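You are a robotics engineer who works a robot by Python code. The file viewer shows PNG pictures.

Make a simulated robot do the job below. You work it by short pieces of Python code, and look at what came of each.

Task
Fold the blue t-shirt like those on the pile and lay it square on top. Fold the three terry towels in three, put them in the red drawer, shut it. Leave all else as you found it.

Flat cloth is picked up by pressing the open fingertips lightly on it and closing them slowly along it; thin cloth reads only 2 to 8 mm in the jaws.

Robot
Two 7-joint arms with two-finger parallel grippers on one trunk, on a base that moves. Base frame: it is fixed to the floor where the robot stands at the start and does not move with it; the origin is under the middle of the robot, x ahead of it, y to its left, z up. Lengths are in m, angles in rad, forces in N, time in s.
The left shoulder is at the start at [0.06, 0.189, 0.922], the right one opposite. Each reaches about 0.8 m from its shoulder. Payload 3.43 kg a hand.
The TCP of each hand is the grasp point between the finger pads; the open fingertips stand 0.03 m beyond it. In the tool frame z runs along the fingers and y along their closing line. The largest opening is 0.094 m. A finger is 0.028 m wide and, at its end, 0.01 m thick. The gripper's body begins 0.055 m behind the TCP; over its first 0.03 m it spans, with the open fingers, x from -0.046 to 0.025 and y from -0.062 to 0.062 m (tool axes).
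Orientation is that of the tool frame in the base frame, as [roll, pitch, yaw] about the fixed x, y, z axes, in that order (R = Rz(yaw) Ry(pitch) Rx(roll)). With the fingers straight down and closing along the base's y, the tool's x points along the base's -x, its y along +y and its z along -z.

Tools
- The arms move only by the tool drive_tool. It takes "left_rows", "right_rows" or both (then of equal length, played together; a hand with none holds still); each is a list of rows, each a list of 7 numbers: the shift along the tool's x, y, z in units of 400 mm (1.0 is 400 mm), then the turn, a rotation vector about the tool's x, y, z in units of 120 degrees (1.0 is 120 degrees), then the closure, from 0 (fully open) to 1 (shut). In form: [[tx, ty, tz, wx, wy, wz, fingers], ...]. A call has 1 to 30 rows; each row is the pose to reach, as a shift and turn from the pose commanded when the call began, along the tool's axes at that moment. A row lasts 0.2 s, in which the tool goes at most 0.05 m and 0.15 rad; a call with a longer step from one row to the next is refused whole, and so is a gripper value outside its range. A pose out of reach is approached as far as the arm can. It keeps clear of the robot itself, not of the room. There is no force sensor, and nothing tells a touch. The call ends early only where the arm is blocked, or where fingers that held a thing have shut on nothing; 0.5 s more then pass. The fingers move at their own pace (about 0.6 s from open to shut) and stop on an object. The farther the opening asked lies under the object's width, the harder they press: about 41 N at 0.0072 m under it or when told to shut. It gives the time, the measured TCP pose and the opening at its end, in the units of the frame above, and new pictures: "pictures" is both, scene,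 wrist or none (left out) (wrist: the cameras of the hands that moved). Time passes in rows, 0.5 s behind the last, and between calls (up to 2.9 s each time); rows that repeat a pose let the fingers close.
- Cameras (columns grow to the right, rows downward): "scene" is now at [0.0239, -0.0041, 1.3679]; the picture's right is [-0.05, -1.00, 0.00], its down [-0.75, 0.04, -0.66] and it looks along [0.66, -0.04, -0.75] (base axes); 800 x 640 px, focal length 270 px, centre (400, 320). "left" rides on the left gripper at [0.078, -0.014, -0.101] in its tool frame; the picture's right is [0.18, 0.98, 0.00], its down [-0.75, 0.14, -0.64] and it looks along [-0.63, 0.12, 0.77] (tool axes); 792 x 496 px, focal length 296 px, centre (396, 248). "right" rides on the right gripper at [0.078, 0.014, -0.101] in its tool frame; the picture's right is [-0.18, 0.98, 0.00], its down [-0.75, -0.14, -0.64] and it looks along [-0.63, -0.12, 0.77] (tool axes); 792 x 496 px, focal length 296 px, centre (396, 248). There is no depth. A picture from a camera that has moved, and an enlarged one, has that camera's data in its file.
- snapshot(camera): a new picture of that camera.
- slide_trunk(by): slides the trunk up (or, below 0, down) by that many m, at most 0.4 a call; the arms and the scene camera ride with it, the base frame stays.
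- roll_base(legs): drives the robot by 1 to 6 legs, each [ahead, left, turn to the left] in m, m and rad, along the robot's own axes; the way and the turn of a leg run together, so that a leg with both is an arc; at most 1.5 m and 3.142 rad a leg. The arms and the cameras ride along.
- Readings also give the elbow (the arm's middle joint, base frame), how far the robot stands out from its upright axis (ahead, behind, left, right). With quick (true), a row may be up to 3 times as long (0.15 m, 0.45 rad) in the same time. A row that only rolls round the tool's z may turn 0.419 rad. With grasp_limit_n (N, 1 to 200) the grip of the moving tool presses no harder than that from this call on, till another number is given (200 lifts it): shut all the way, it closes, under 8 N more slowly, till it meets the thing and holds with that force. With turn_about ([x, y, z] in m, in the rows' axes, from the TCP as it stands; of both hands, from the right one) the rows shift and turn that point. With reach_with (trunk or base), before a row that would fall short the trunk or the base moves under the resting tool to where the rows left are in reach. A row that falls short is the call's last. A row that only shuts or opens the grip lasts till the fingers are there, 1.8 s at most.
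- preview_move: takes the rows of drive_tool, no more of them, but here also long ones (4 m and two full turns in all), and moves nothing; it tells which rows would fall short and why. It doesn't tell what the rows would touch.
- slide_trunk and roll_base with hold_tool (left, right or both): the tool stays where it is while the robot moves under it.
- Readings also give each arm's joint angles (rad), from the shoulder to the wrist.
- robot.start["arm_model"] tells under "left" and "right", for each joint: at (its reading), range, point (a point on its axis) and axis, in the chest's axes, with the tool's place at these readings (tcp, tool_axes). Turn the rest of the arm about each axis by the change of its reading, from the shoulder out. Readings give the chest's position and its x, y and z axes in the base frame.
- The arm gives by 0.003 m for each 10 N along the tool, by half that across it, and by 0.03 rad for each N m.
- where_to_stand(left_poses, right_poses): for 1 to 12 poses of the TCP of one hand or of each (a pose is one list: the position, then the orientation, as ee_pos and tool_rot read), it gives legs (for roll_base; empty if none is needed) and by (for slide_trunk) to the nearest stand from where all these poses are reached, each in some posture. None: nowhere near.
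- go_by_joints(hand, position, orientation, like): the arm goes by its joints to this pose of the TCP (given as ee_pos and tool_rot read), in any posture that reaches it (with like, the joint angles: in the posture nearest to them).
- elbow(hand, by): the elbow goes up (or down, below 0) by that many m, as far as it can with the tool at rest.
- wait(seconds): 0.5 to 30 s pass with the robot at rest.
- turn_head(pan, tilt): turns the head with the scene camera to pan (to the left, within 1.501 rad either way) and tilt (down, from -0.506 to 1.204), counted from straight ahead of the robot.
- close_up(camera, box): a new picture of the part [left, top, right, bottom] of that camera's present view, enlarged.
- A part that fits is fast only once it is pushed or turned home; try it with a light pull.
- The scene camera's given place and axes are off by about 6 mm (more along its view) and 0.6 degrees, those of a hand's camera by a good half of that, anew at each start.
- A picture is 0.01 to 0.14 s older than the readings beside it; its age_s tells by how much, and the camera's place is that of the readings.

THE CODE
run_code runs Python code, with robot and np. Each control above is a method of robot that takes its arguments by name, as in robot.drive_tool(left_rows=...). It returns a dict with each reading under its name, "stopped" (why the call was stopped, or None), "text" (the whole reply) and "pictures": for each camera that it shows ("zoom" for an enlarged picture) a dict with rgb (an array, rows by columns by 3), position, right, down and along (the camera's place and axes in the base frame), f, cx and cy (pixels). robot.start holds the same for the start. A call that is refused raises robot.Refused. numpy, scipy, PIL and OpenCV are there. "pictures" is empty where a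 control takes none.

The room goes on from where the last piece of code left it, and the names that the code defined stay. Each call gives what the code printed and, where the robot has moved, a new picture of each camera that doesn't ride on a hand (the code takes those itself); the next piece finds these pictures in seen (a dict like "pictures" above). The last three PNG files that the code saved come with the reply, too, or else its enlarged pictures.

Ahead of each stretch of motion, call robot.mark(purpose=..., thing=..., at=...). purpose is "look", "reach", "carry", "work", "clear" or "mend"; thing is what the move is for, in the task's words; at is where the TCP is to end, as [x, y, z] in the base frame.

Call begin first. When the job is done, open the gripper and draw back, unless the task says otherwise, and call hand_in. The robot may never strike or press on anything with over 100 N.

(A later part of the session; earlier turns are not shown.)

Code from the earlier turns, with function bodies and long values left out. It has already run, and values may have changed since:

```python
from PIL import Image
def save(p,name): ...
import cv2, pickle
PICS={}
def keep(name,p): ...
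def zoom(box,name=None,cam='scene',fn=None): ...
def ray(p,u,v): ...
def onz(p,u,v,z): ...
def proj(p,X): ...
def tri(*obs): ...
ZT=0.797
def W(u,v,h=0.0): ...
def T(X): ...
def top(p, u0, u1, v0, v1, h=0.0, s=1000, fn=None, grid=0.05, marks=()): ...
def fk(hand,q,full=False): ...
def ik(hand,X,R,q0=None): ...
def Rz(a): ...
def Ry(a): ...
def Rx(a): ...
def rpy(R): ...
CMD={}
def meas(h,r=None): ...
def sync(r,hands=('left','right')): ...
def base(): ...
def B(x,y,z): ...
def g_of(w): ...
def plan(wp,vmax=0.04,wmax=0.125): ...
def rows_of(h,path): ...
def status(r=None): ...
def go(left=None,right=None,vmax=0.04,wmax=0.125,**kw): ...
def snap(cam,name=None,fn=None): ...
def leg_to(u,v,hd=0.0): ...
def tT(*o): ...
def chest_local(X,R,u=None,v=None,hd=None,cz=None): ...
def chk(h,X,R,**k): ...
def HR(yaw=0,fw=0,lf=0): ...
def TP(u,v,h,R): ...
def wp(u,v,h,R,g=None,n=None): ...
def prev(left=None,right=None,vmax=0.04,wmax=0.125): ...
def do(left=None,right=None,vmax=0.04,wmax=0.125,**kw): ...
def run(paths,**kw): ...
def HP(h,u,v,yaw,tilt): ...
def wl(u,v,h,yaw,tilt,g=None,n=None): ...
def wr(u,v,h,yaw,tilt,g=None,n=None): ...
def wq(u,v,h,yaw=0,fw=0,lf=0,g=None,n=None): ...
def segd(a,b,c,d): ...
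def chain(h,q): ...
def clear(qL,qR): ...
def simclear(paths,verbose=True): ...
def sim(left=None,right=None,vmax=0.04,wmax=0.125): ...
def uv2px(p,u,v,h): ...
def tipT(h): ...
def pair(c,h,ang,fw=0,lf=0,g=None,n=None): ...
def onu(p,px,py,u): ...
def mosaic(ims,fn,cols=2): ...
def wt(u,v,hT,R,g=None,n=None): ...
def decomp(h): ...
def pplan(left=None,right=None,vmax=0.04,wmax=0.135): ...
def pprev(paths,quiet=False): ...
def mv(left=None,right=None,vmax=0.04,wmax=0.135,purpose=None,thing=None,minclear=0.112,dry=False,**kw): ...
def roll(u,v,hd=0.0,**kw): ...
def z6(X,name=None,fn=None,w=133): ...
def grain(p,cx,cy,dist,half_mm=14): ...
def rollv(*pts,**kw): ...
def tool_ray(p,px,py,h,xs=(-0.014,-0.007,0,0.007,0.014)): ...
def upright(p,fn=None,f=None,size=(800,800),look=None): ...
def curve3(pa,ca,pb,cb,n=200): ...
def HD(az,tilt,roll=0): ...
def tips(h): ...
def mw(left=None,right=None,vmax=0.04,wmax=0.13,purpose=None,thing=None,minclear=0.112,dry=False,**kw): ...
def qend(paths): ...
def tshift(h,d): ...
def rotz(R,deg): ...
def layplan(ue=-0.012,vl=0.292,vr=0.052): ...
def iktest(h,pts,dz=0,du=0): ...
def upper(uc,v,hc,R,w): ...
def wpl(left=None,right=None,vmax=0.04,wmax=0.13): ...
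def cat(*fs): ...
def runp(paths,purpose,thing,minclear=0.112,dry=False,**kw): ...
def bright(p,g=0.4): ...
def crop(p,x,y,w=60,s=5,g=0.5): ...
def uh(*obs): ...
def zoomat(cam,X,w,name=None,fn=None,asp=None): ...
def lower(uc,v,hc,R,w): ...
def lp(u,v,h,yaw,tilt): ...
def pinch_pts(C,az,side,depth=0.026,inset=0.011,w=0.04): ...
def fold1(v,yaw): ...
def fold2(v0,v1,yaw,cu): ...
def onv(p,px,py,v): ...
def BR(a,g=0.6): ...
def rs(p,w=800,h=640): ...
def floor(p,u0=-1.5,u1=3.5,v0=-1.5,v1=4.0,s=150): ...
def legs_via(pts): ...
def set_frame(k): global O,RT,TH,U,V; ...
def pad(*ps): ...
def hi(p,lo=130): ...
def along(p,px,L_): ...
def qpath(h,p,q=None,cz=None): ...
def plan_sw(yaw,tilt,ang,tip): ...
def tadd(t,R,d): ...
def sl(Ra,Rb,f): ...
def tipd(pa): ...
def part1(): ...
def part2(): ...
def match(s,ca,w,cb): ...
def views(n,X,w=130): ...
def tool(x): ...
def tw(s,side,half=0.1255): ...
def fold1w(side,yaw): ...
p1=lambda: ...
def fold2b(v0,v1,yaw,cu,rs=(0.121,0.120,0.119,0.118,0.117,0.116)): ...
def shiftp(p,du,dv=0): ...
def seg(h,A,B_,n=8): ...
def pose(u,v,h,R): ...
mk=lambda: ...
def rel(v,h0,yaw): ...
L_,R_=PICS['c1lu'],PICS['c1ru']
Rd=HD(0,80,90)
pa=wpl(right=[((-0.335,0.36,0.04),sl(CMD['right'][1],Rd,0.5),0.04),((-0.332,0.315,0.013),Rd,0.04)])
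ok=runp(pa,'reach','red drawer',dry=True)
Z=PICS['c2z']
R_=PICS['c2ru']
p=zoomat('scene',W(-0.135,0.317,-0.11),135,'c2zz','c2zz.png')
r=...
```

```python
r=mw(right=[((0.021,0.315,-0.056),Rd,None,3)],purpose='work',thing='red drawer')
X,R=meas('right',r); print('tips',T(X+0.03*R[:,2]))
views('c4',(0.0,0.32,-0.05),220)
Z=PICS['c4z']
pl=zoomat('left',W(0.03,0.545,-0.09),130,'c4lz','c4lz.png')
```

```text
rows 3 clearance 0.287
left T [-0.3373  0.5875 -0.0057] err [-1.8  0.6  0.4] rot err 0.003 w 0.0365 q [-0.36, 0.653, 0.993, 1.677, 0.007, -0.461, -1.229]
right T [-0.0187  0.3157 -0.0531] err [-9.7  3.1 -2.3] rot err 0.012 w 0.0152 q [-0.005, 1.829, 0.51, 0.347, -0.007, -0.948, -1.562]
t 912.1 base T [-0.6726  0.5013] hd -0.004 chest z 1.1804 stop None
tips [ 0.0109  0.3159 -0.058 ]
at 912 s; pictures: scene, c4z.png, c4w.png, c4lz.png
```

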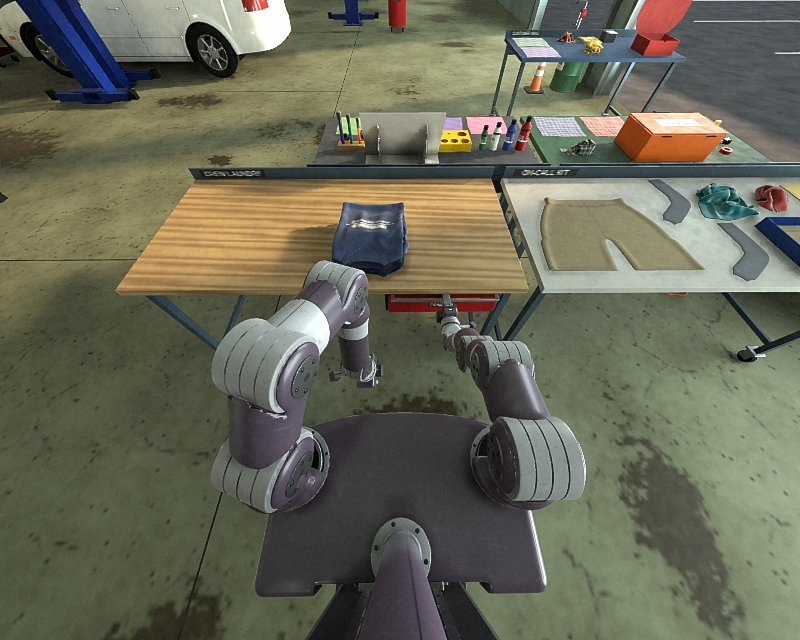

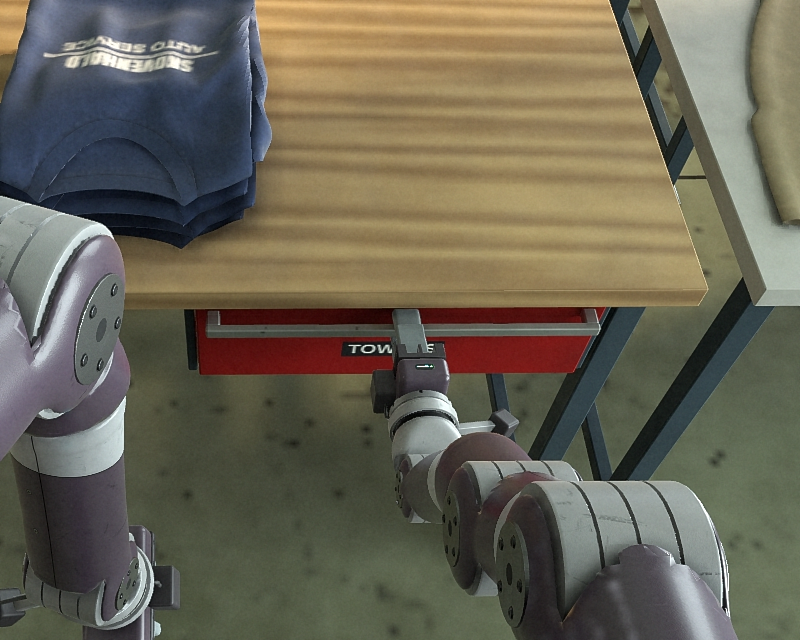

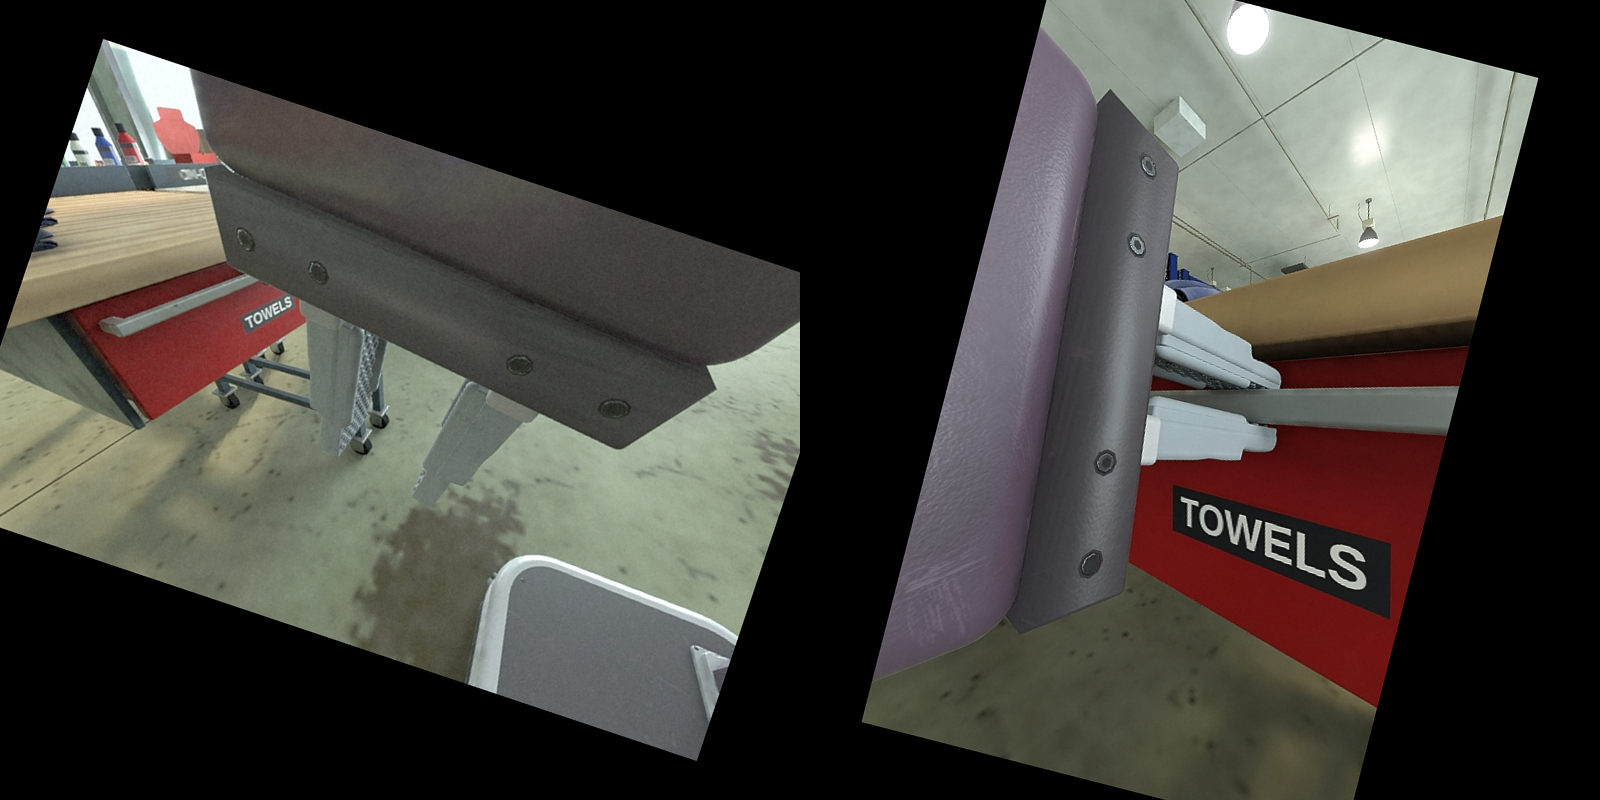

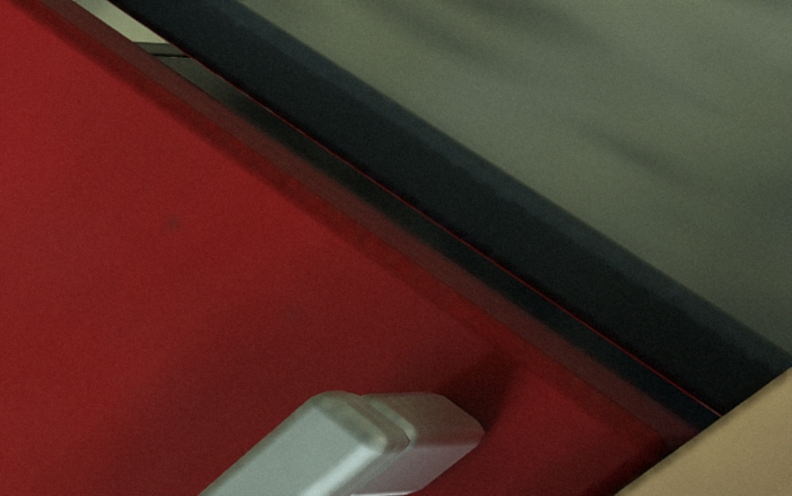

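```python
r=mw(right=[((0.0125,0.315,-0.057),Rd,None,1),((0.0115,0.315,-0.057),Rd,0.034,3)],purpose='clear',thing='red drawer')
pr_=wpl(right=[((-0.035,0.315,-0.056),Rd,0.034,2),((-0.20,0.315,-0.02),HD(0,65,90),0.094)])
n=len(pr_['right'])
pl_=pplan(left=[(-0.328,0.60,0.02,-90,20,0.094,n)])
r=runp(pad(pr_,pl_),'clear','red drawer')
views('c5',(0.1,0.45,0.0),260)
Z=zoomat('scene',W(0.0,0.32,-0.05),150,'c5zz','c5zz.png')
```

```text
rows 4 clearance 0.288
left T [-0.335   0.5874 -0.0064] err [ 0.4  0.  -0.3] rot err 0.001 w 0.0365 q [-0.36, 0.649, 0.995, 1.681, 0.009, -0.463, -1.229]
right T [-0.0173  0.3148 -0.0527] err [ 0.7 -0.3 -0.9] rot err 0.006 w 0.0342 q [-0.007, 1.787, 0.543, 0.368, 0.0, -0.953, -1.566]
t 913.2 base T [-0.6721  0.5012] hd -0.004 chest z 1.1802 stop None
rows 7 clearance 0.282
left T [-0.3378  0.603   0.0522] err [ 0.  -0.1 -0.5] rot err 0.004 w 0.0939 q [-0.314, 0.41, 1.016, 1.878, 0.01, -0.517, -1.265]
right T [-0.2264  0.3148 -0.0081] err [ 0.7 -0.3 -0.8] rot err 0.006 w 0.0939 q [-0.01, 0.892, 1.408, 1.038, 0.007, -1.33, -1.567]
t 915.1 base T [-0.6722  0.5013] hd -0.004 chest z 1.1805 stop None
at 915 s; pictures: scene, c5z.png, c5w.png, c5zz.png
```

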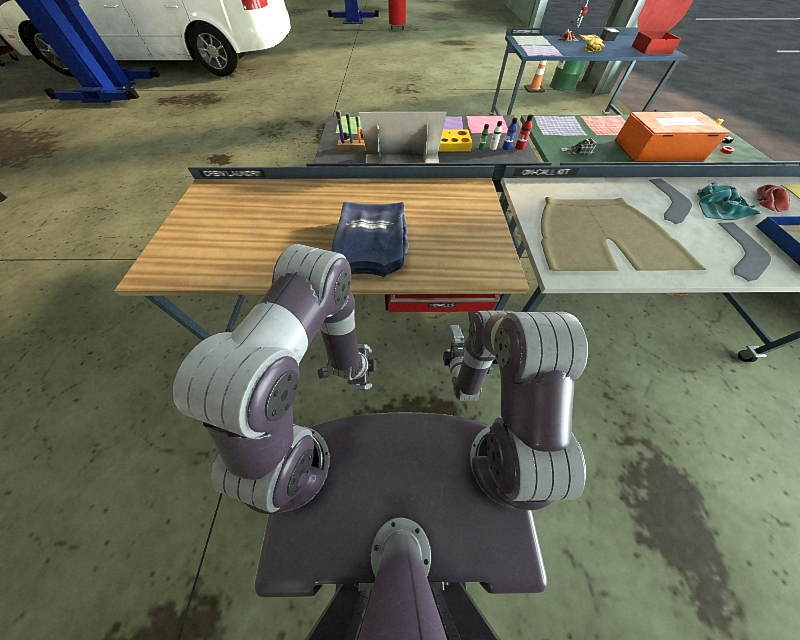

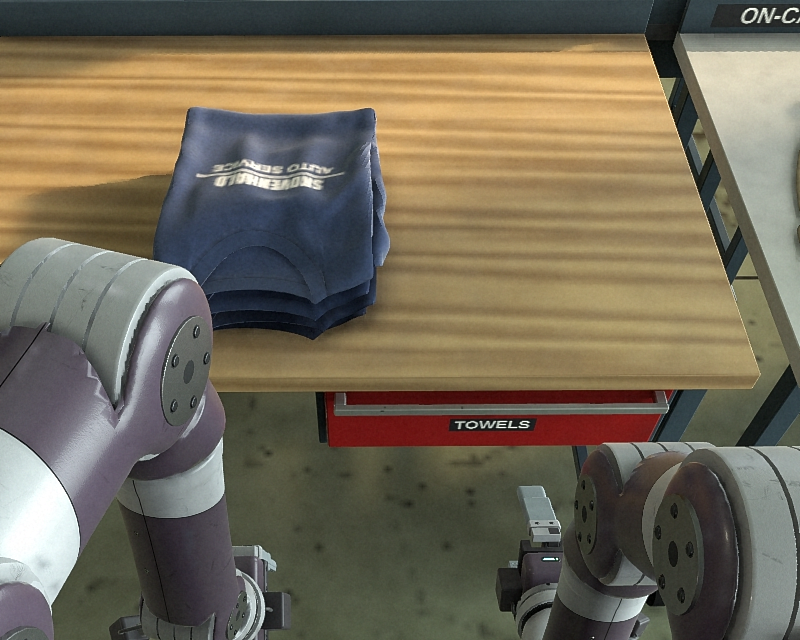

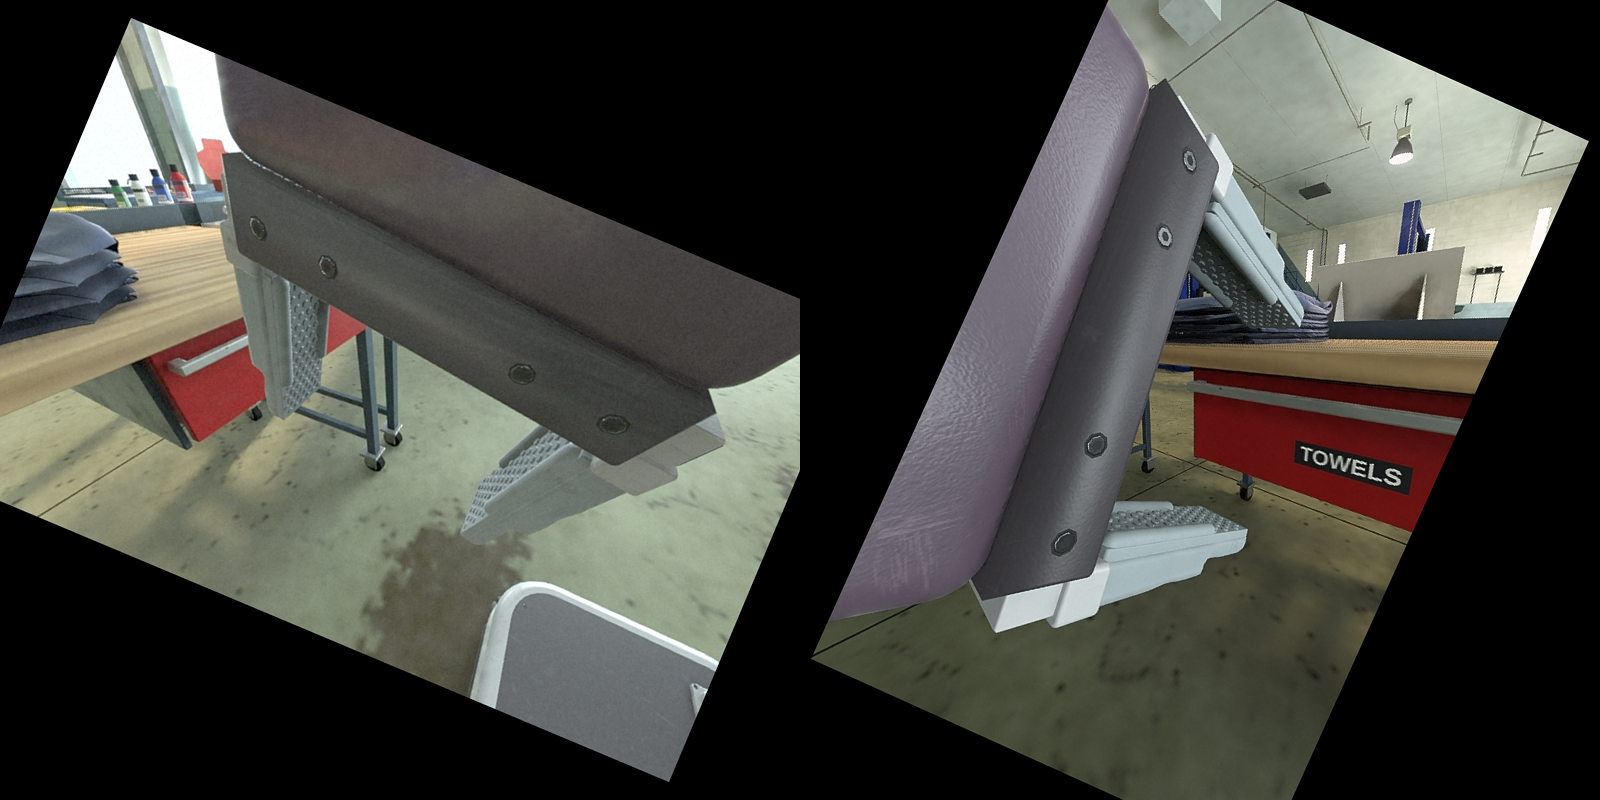

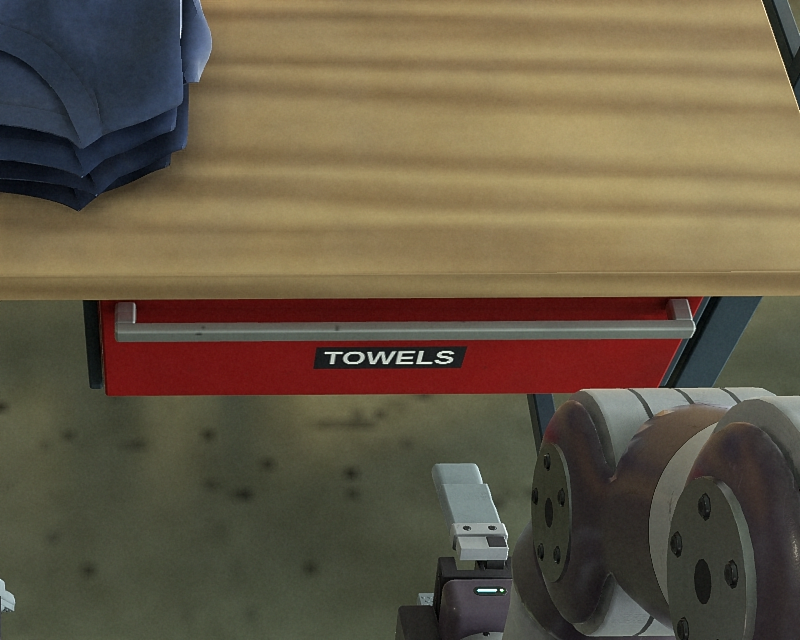

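```python
Z=PICS['c5zz']
print('edge',T(onz(Z,400,273,ZT)),'bar top far/near',T(onz(Z,400,321,ZT-0.051)),T(onz(Z,400,333,ZT-0.051)))
p=zoomat('scene',W(0.25,0.61,0.07),130,'c6z','c6z.png')
top(p,0.0,0.5,0.38,0.85,0.09,1600,'c6t.png')
pr=zoomat('right',W(0.25,0.5,0.06),150,'c6r'); 
q=upright(pr,look=W(0.25,0.5,0.06),size=(800,600)); Image.fromarray(BR(q,0.7)).save('c6r.png')
```

```text
edge [0.0049 0.3296 0.    ] bar top far/near [-0.0002  0.323  -0.051 ] [-0.0114  0.3241 -0.051 ]
at 915 s; pictures: c6z.png, c6t.png, c6r.png
```

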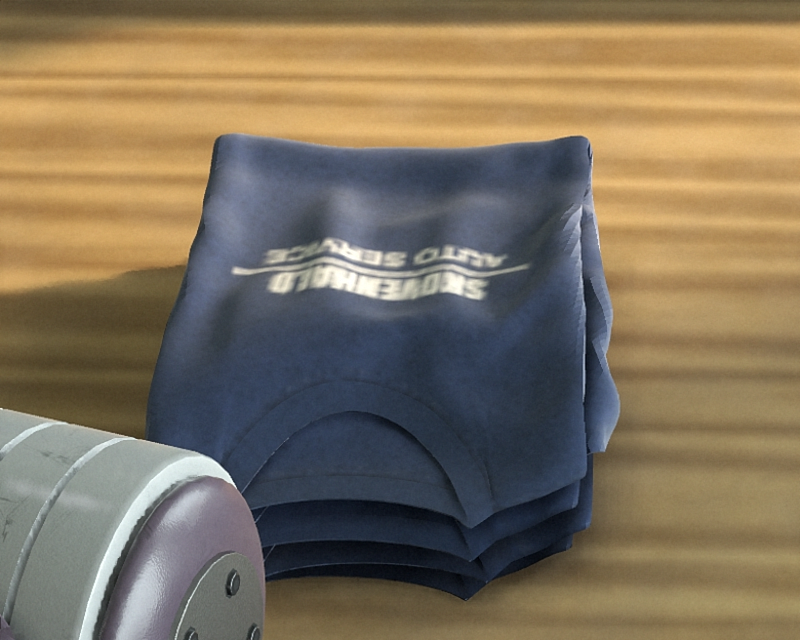

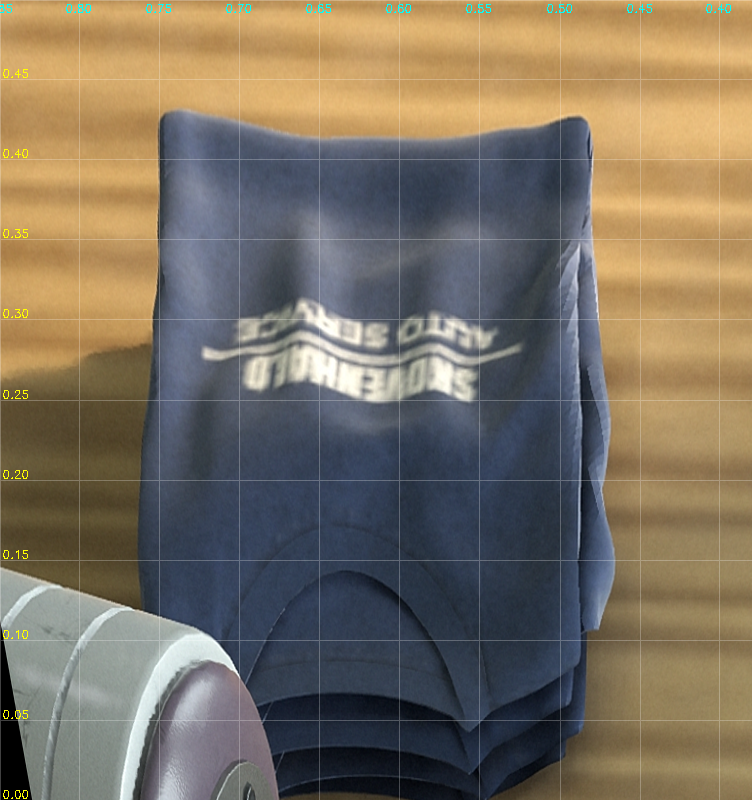

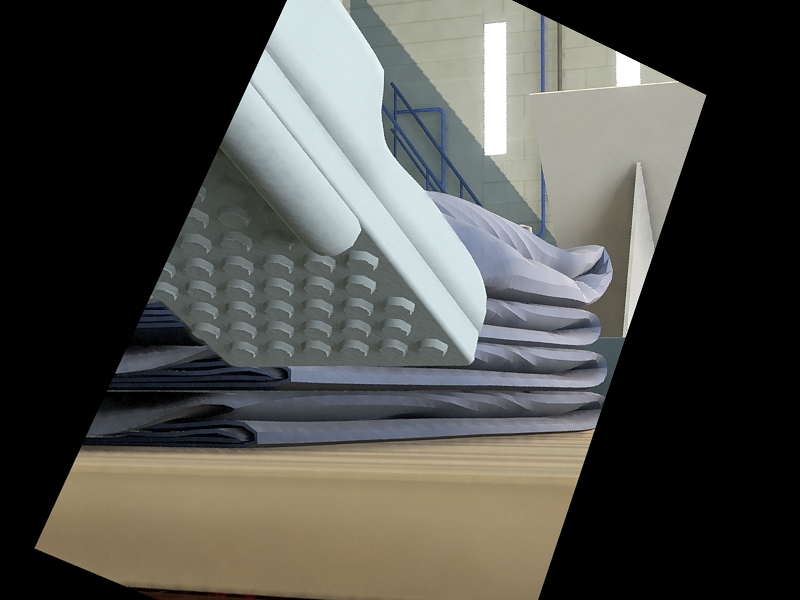

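```python
ks=list(PICS.keys()); print(len(ks))
c=[]
for i,k in enumerate(ks):
    p=PICS[k]
    try:
        X=W(0.024,0.55,-0.15); px=proj(p,X); H_,W_=p['rgb'].shape[:2]; d=(X-np.array(p['position']))@np.array(p['along'])
        if d>0 and 20<px[0]<W_-20 and 20<px[1]<H_-20:
            q=proj(p,W(0.024,0.45,-0.12)).astype(int); 
            if 0<=q[0]<W_ and 0<=q[1]<H_:
                col=np.asarray(p['rgb'])[q[1],q[0]].astype(int)
                if col[0]>1.8*col[1] and col[0]>60 and col[0]>1.8*col[2]: c.append((i,k,round(p['f']/d),np.round(T(np.array(p['position'])),2).tolist()))
    except Exception as e: pass
for x in c: print(x)
```

```text
603
(0, 's0', 284, [-0.53, 0.15, 0.57])
(2, 's0b', 811, [-0.53, 0.15, 0.57])
(13, 's3', 242, [-0.56, 0.2, 0.83])
(14, 's3a', 483, [-0.56, 0.2, 0.83])
(15, 'l1', 632, [-0.37, 0.61, 0.28])
(18, 's4', 241, [-0.57, 0.2, 0.83])
(58, 'r_c', 633, [0.14, -0.01, 0.35])
(581, 'c2r', 513, [-0.46, 0.24, -0.05])
(582, 'c2ru', 513, [-0.46, 0.24, -0.05])
(585, 'c3l', 837, [-0.37, 0.67, 0.08])
(586, 'c3lu', 837, [-0.37, 0.67, 0.08])
(589, 'c4z', 827, [-0.66, 0.5, 0.82])
(590, 'c4l', 834, [-0.38, 0.67, 0.08])
(591, 'c4lu', 834, [-0.38, 0.67, 0.08])
(595, 'c5z', 702, [-0.66, 0.5, 0.82])
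(596, 'c5l', 710, [-0.38, 0.69, 0.13])
(597, 'c5lu', 710, [-0.38, 0.69, 0.13])
(598, 'c5r', 600, [-0.32, 0.24, 0.02])
(599, 'c5ru', 600, [-0.32, 0.24, 0.02])
(600, 'c5zz', 1217, [-0.66, 0.5, 0.82])
at 915 s; pictures: none, as the robot has not moved
```

```python
def pair(k,hb=-0.048):
    p=PICS[k]
    a=top(p,-0.05,0.05,0.22,0.60,0.0,2000); b=top(p,-0.05,0.05,0.22,0.60,hb,2000)
    im=np.hstack([a,b]).copy(); im=BR(dict(rgb=im),0.75)
    for u in (-0.02,-0.01,0,0.01,0.02):
        y=int((0.05-u)*2000)
        for x0 in (0,740,1480): cv2.line(im,(x0,y),(x0+40,y),(255,255,0) if u else (0,255,0),1)
    cv2.putText(im,k,(50,20),0,0.6,(0,255,255),2)
    return im
Image.fromarray(np.vstack([pair(k) for k in ('s0b','s3a','l1','c5zz','c5l')])).save('cmp.png')
```

```text
at 915 s; pictures: cmp.png
```

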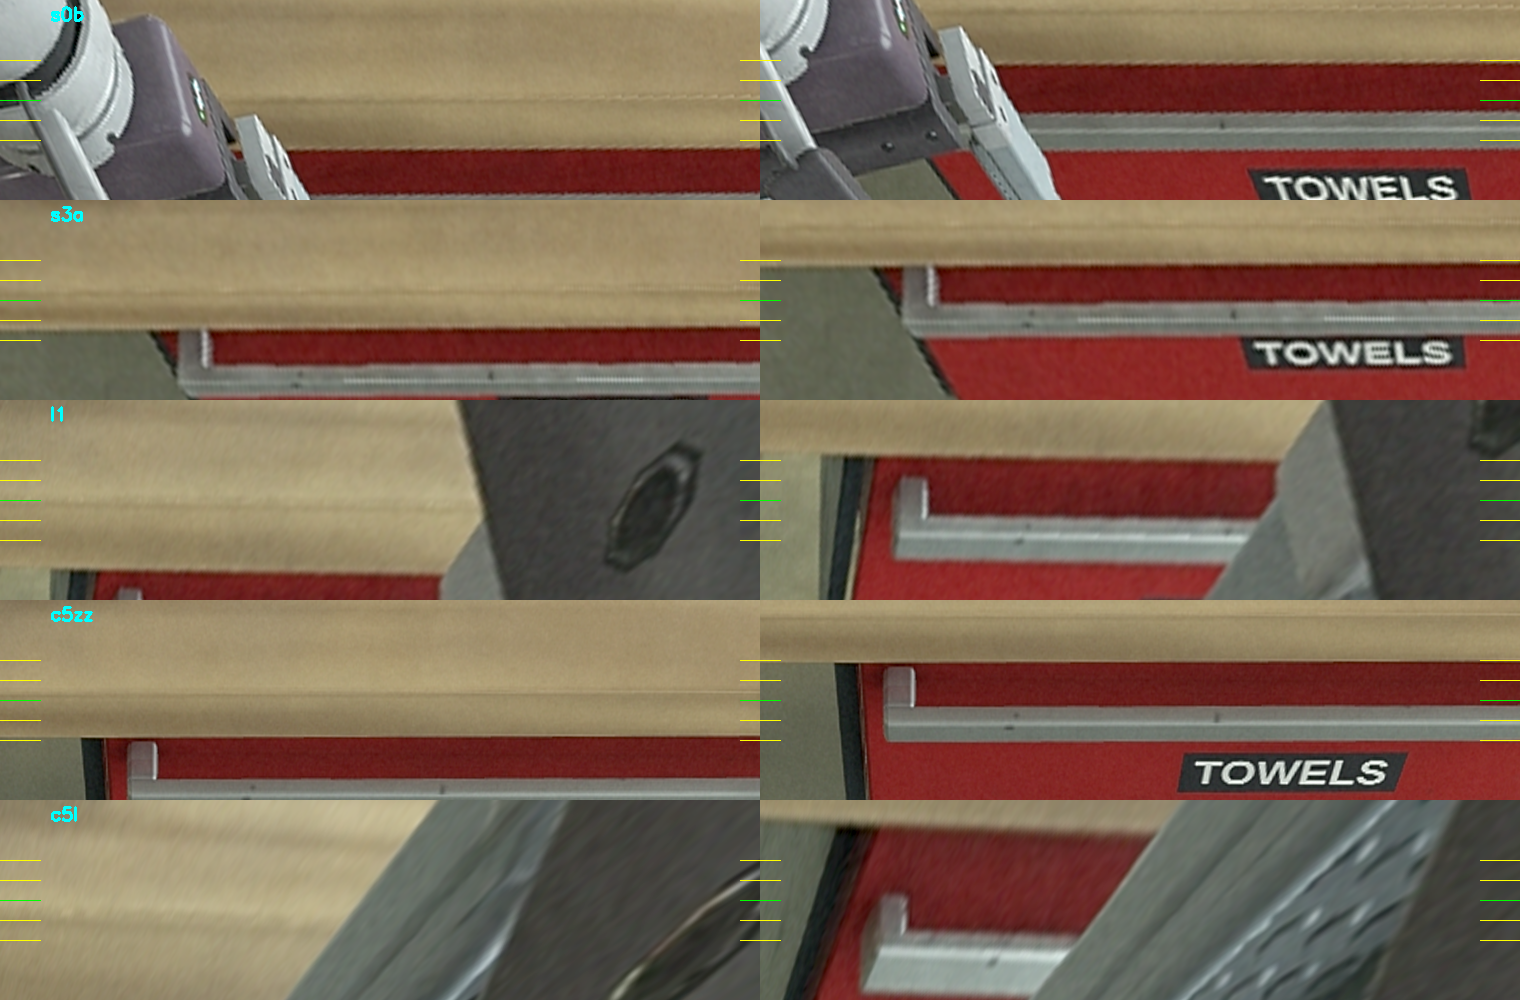

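Request:
hand_in()

```text
Handed in.
```

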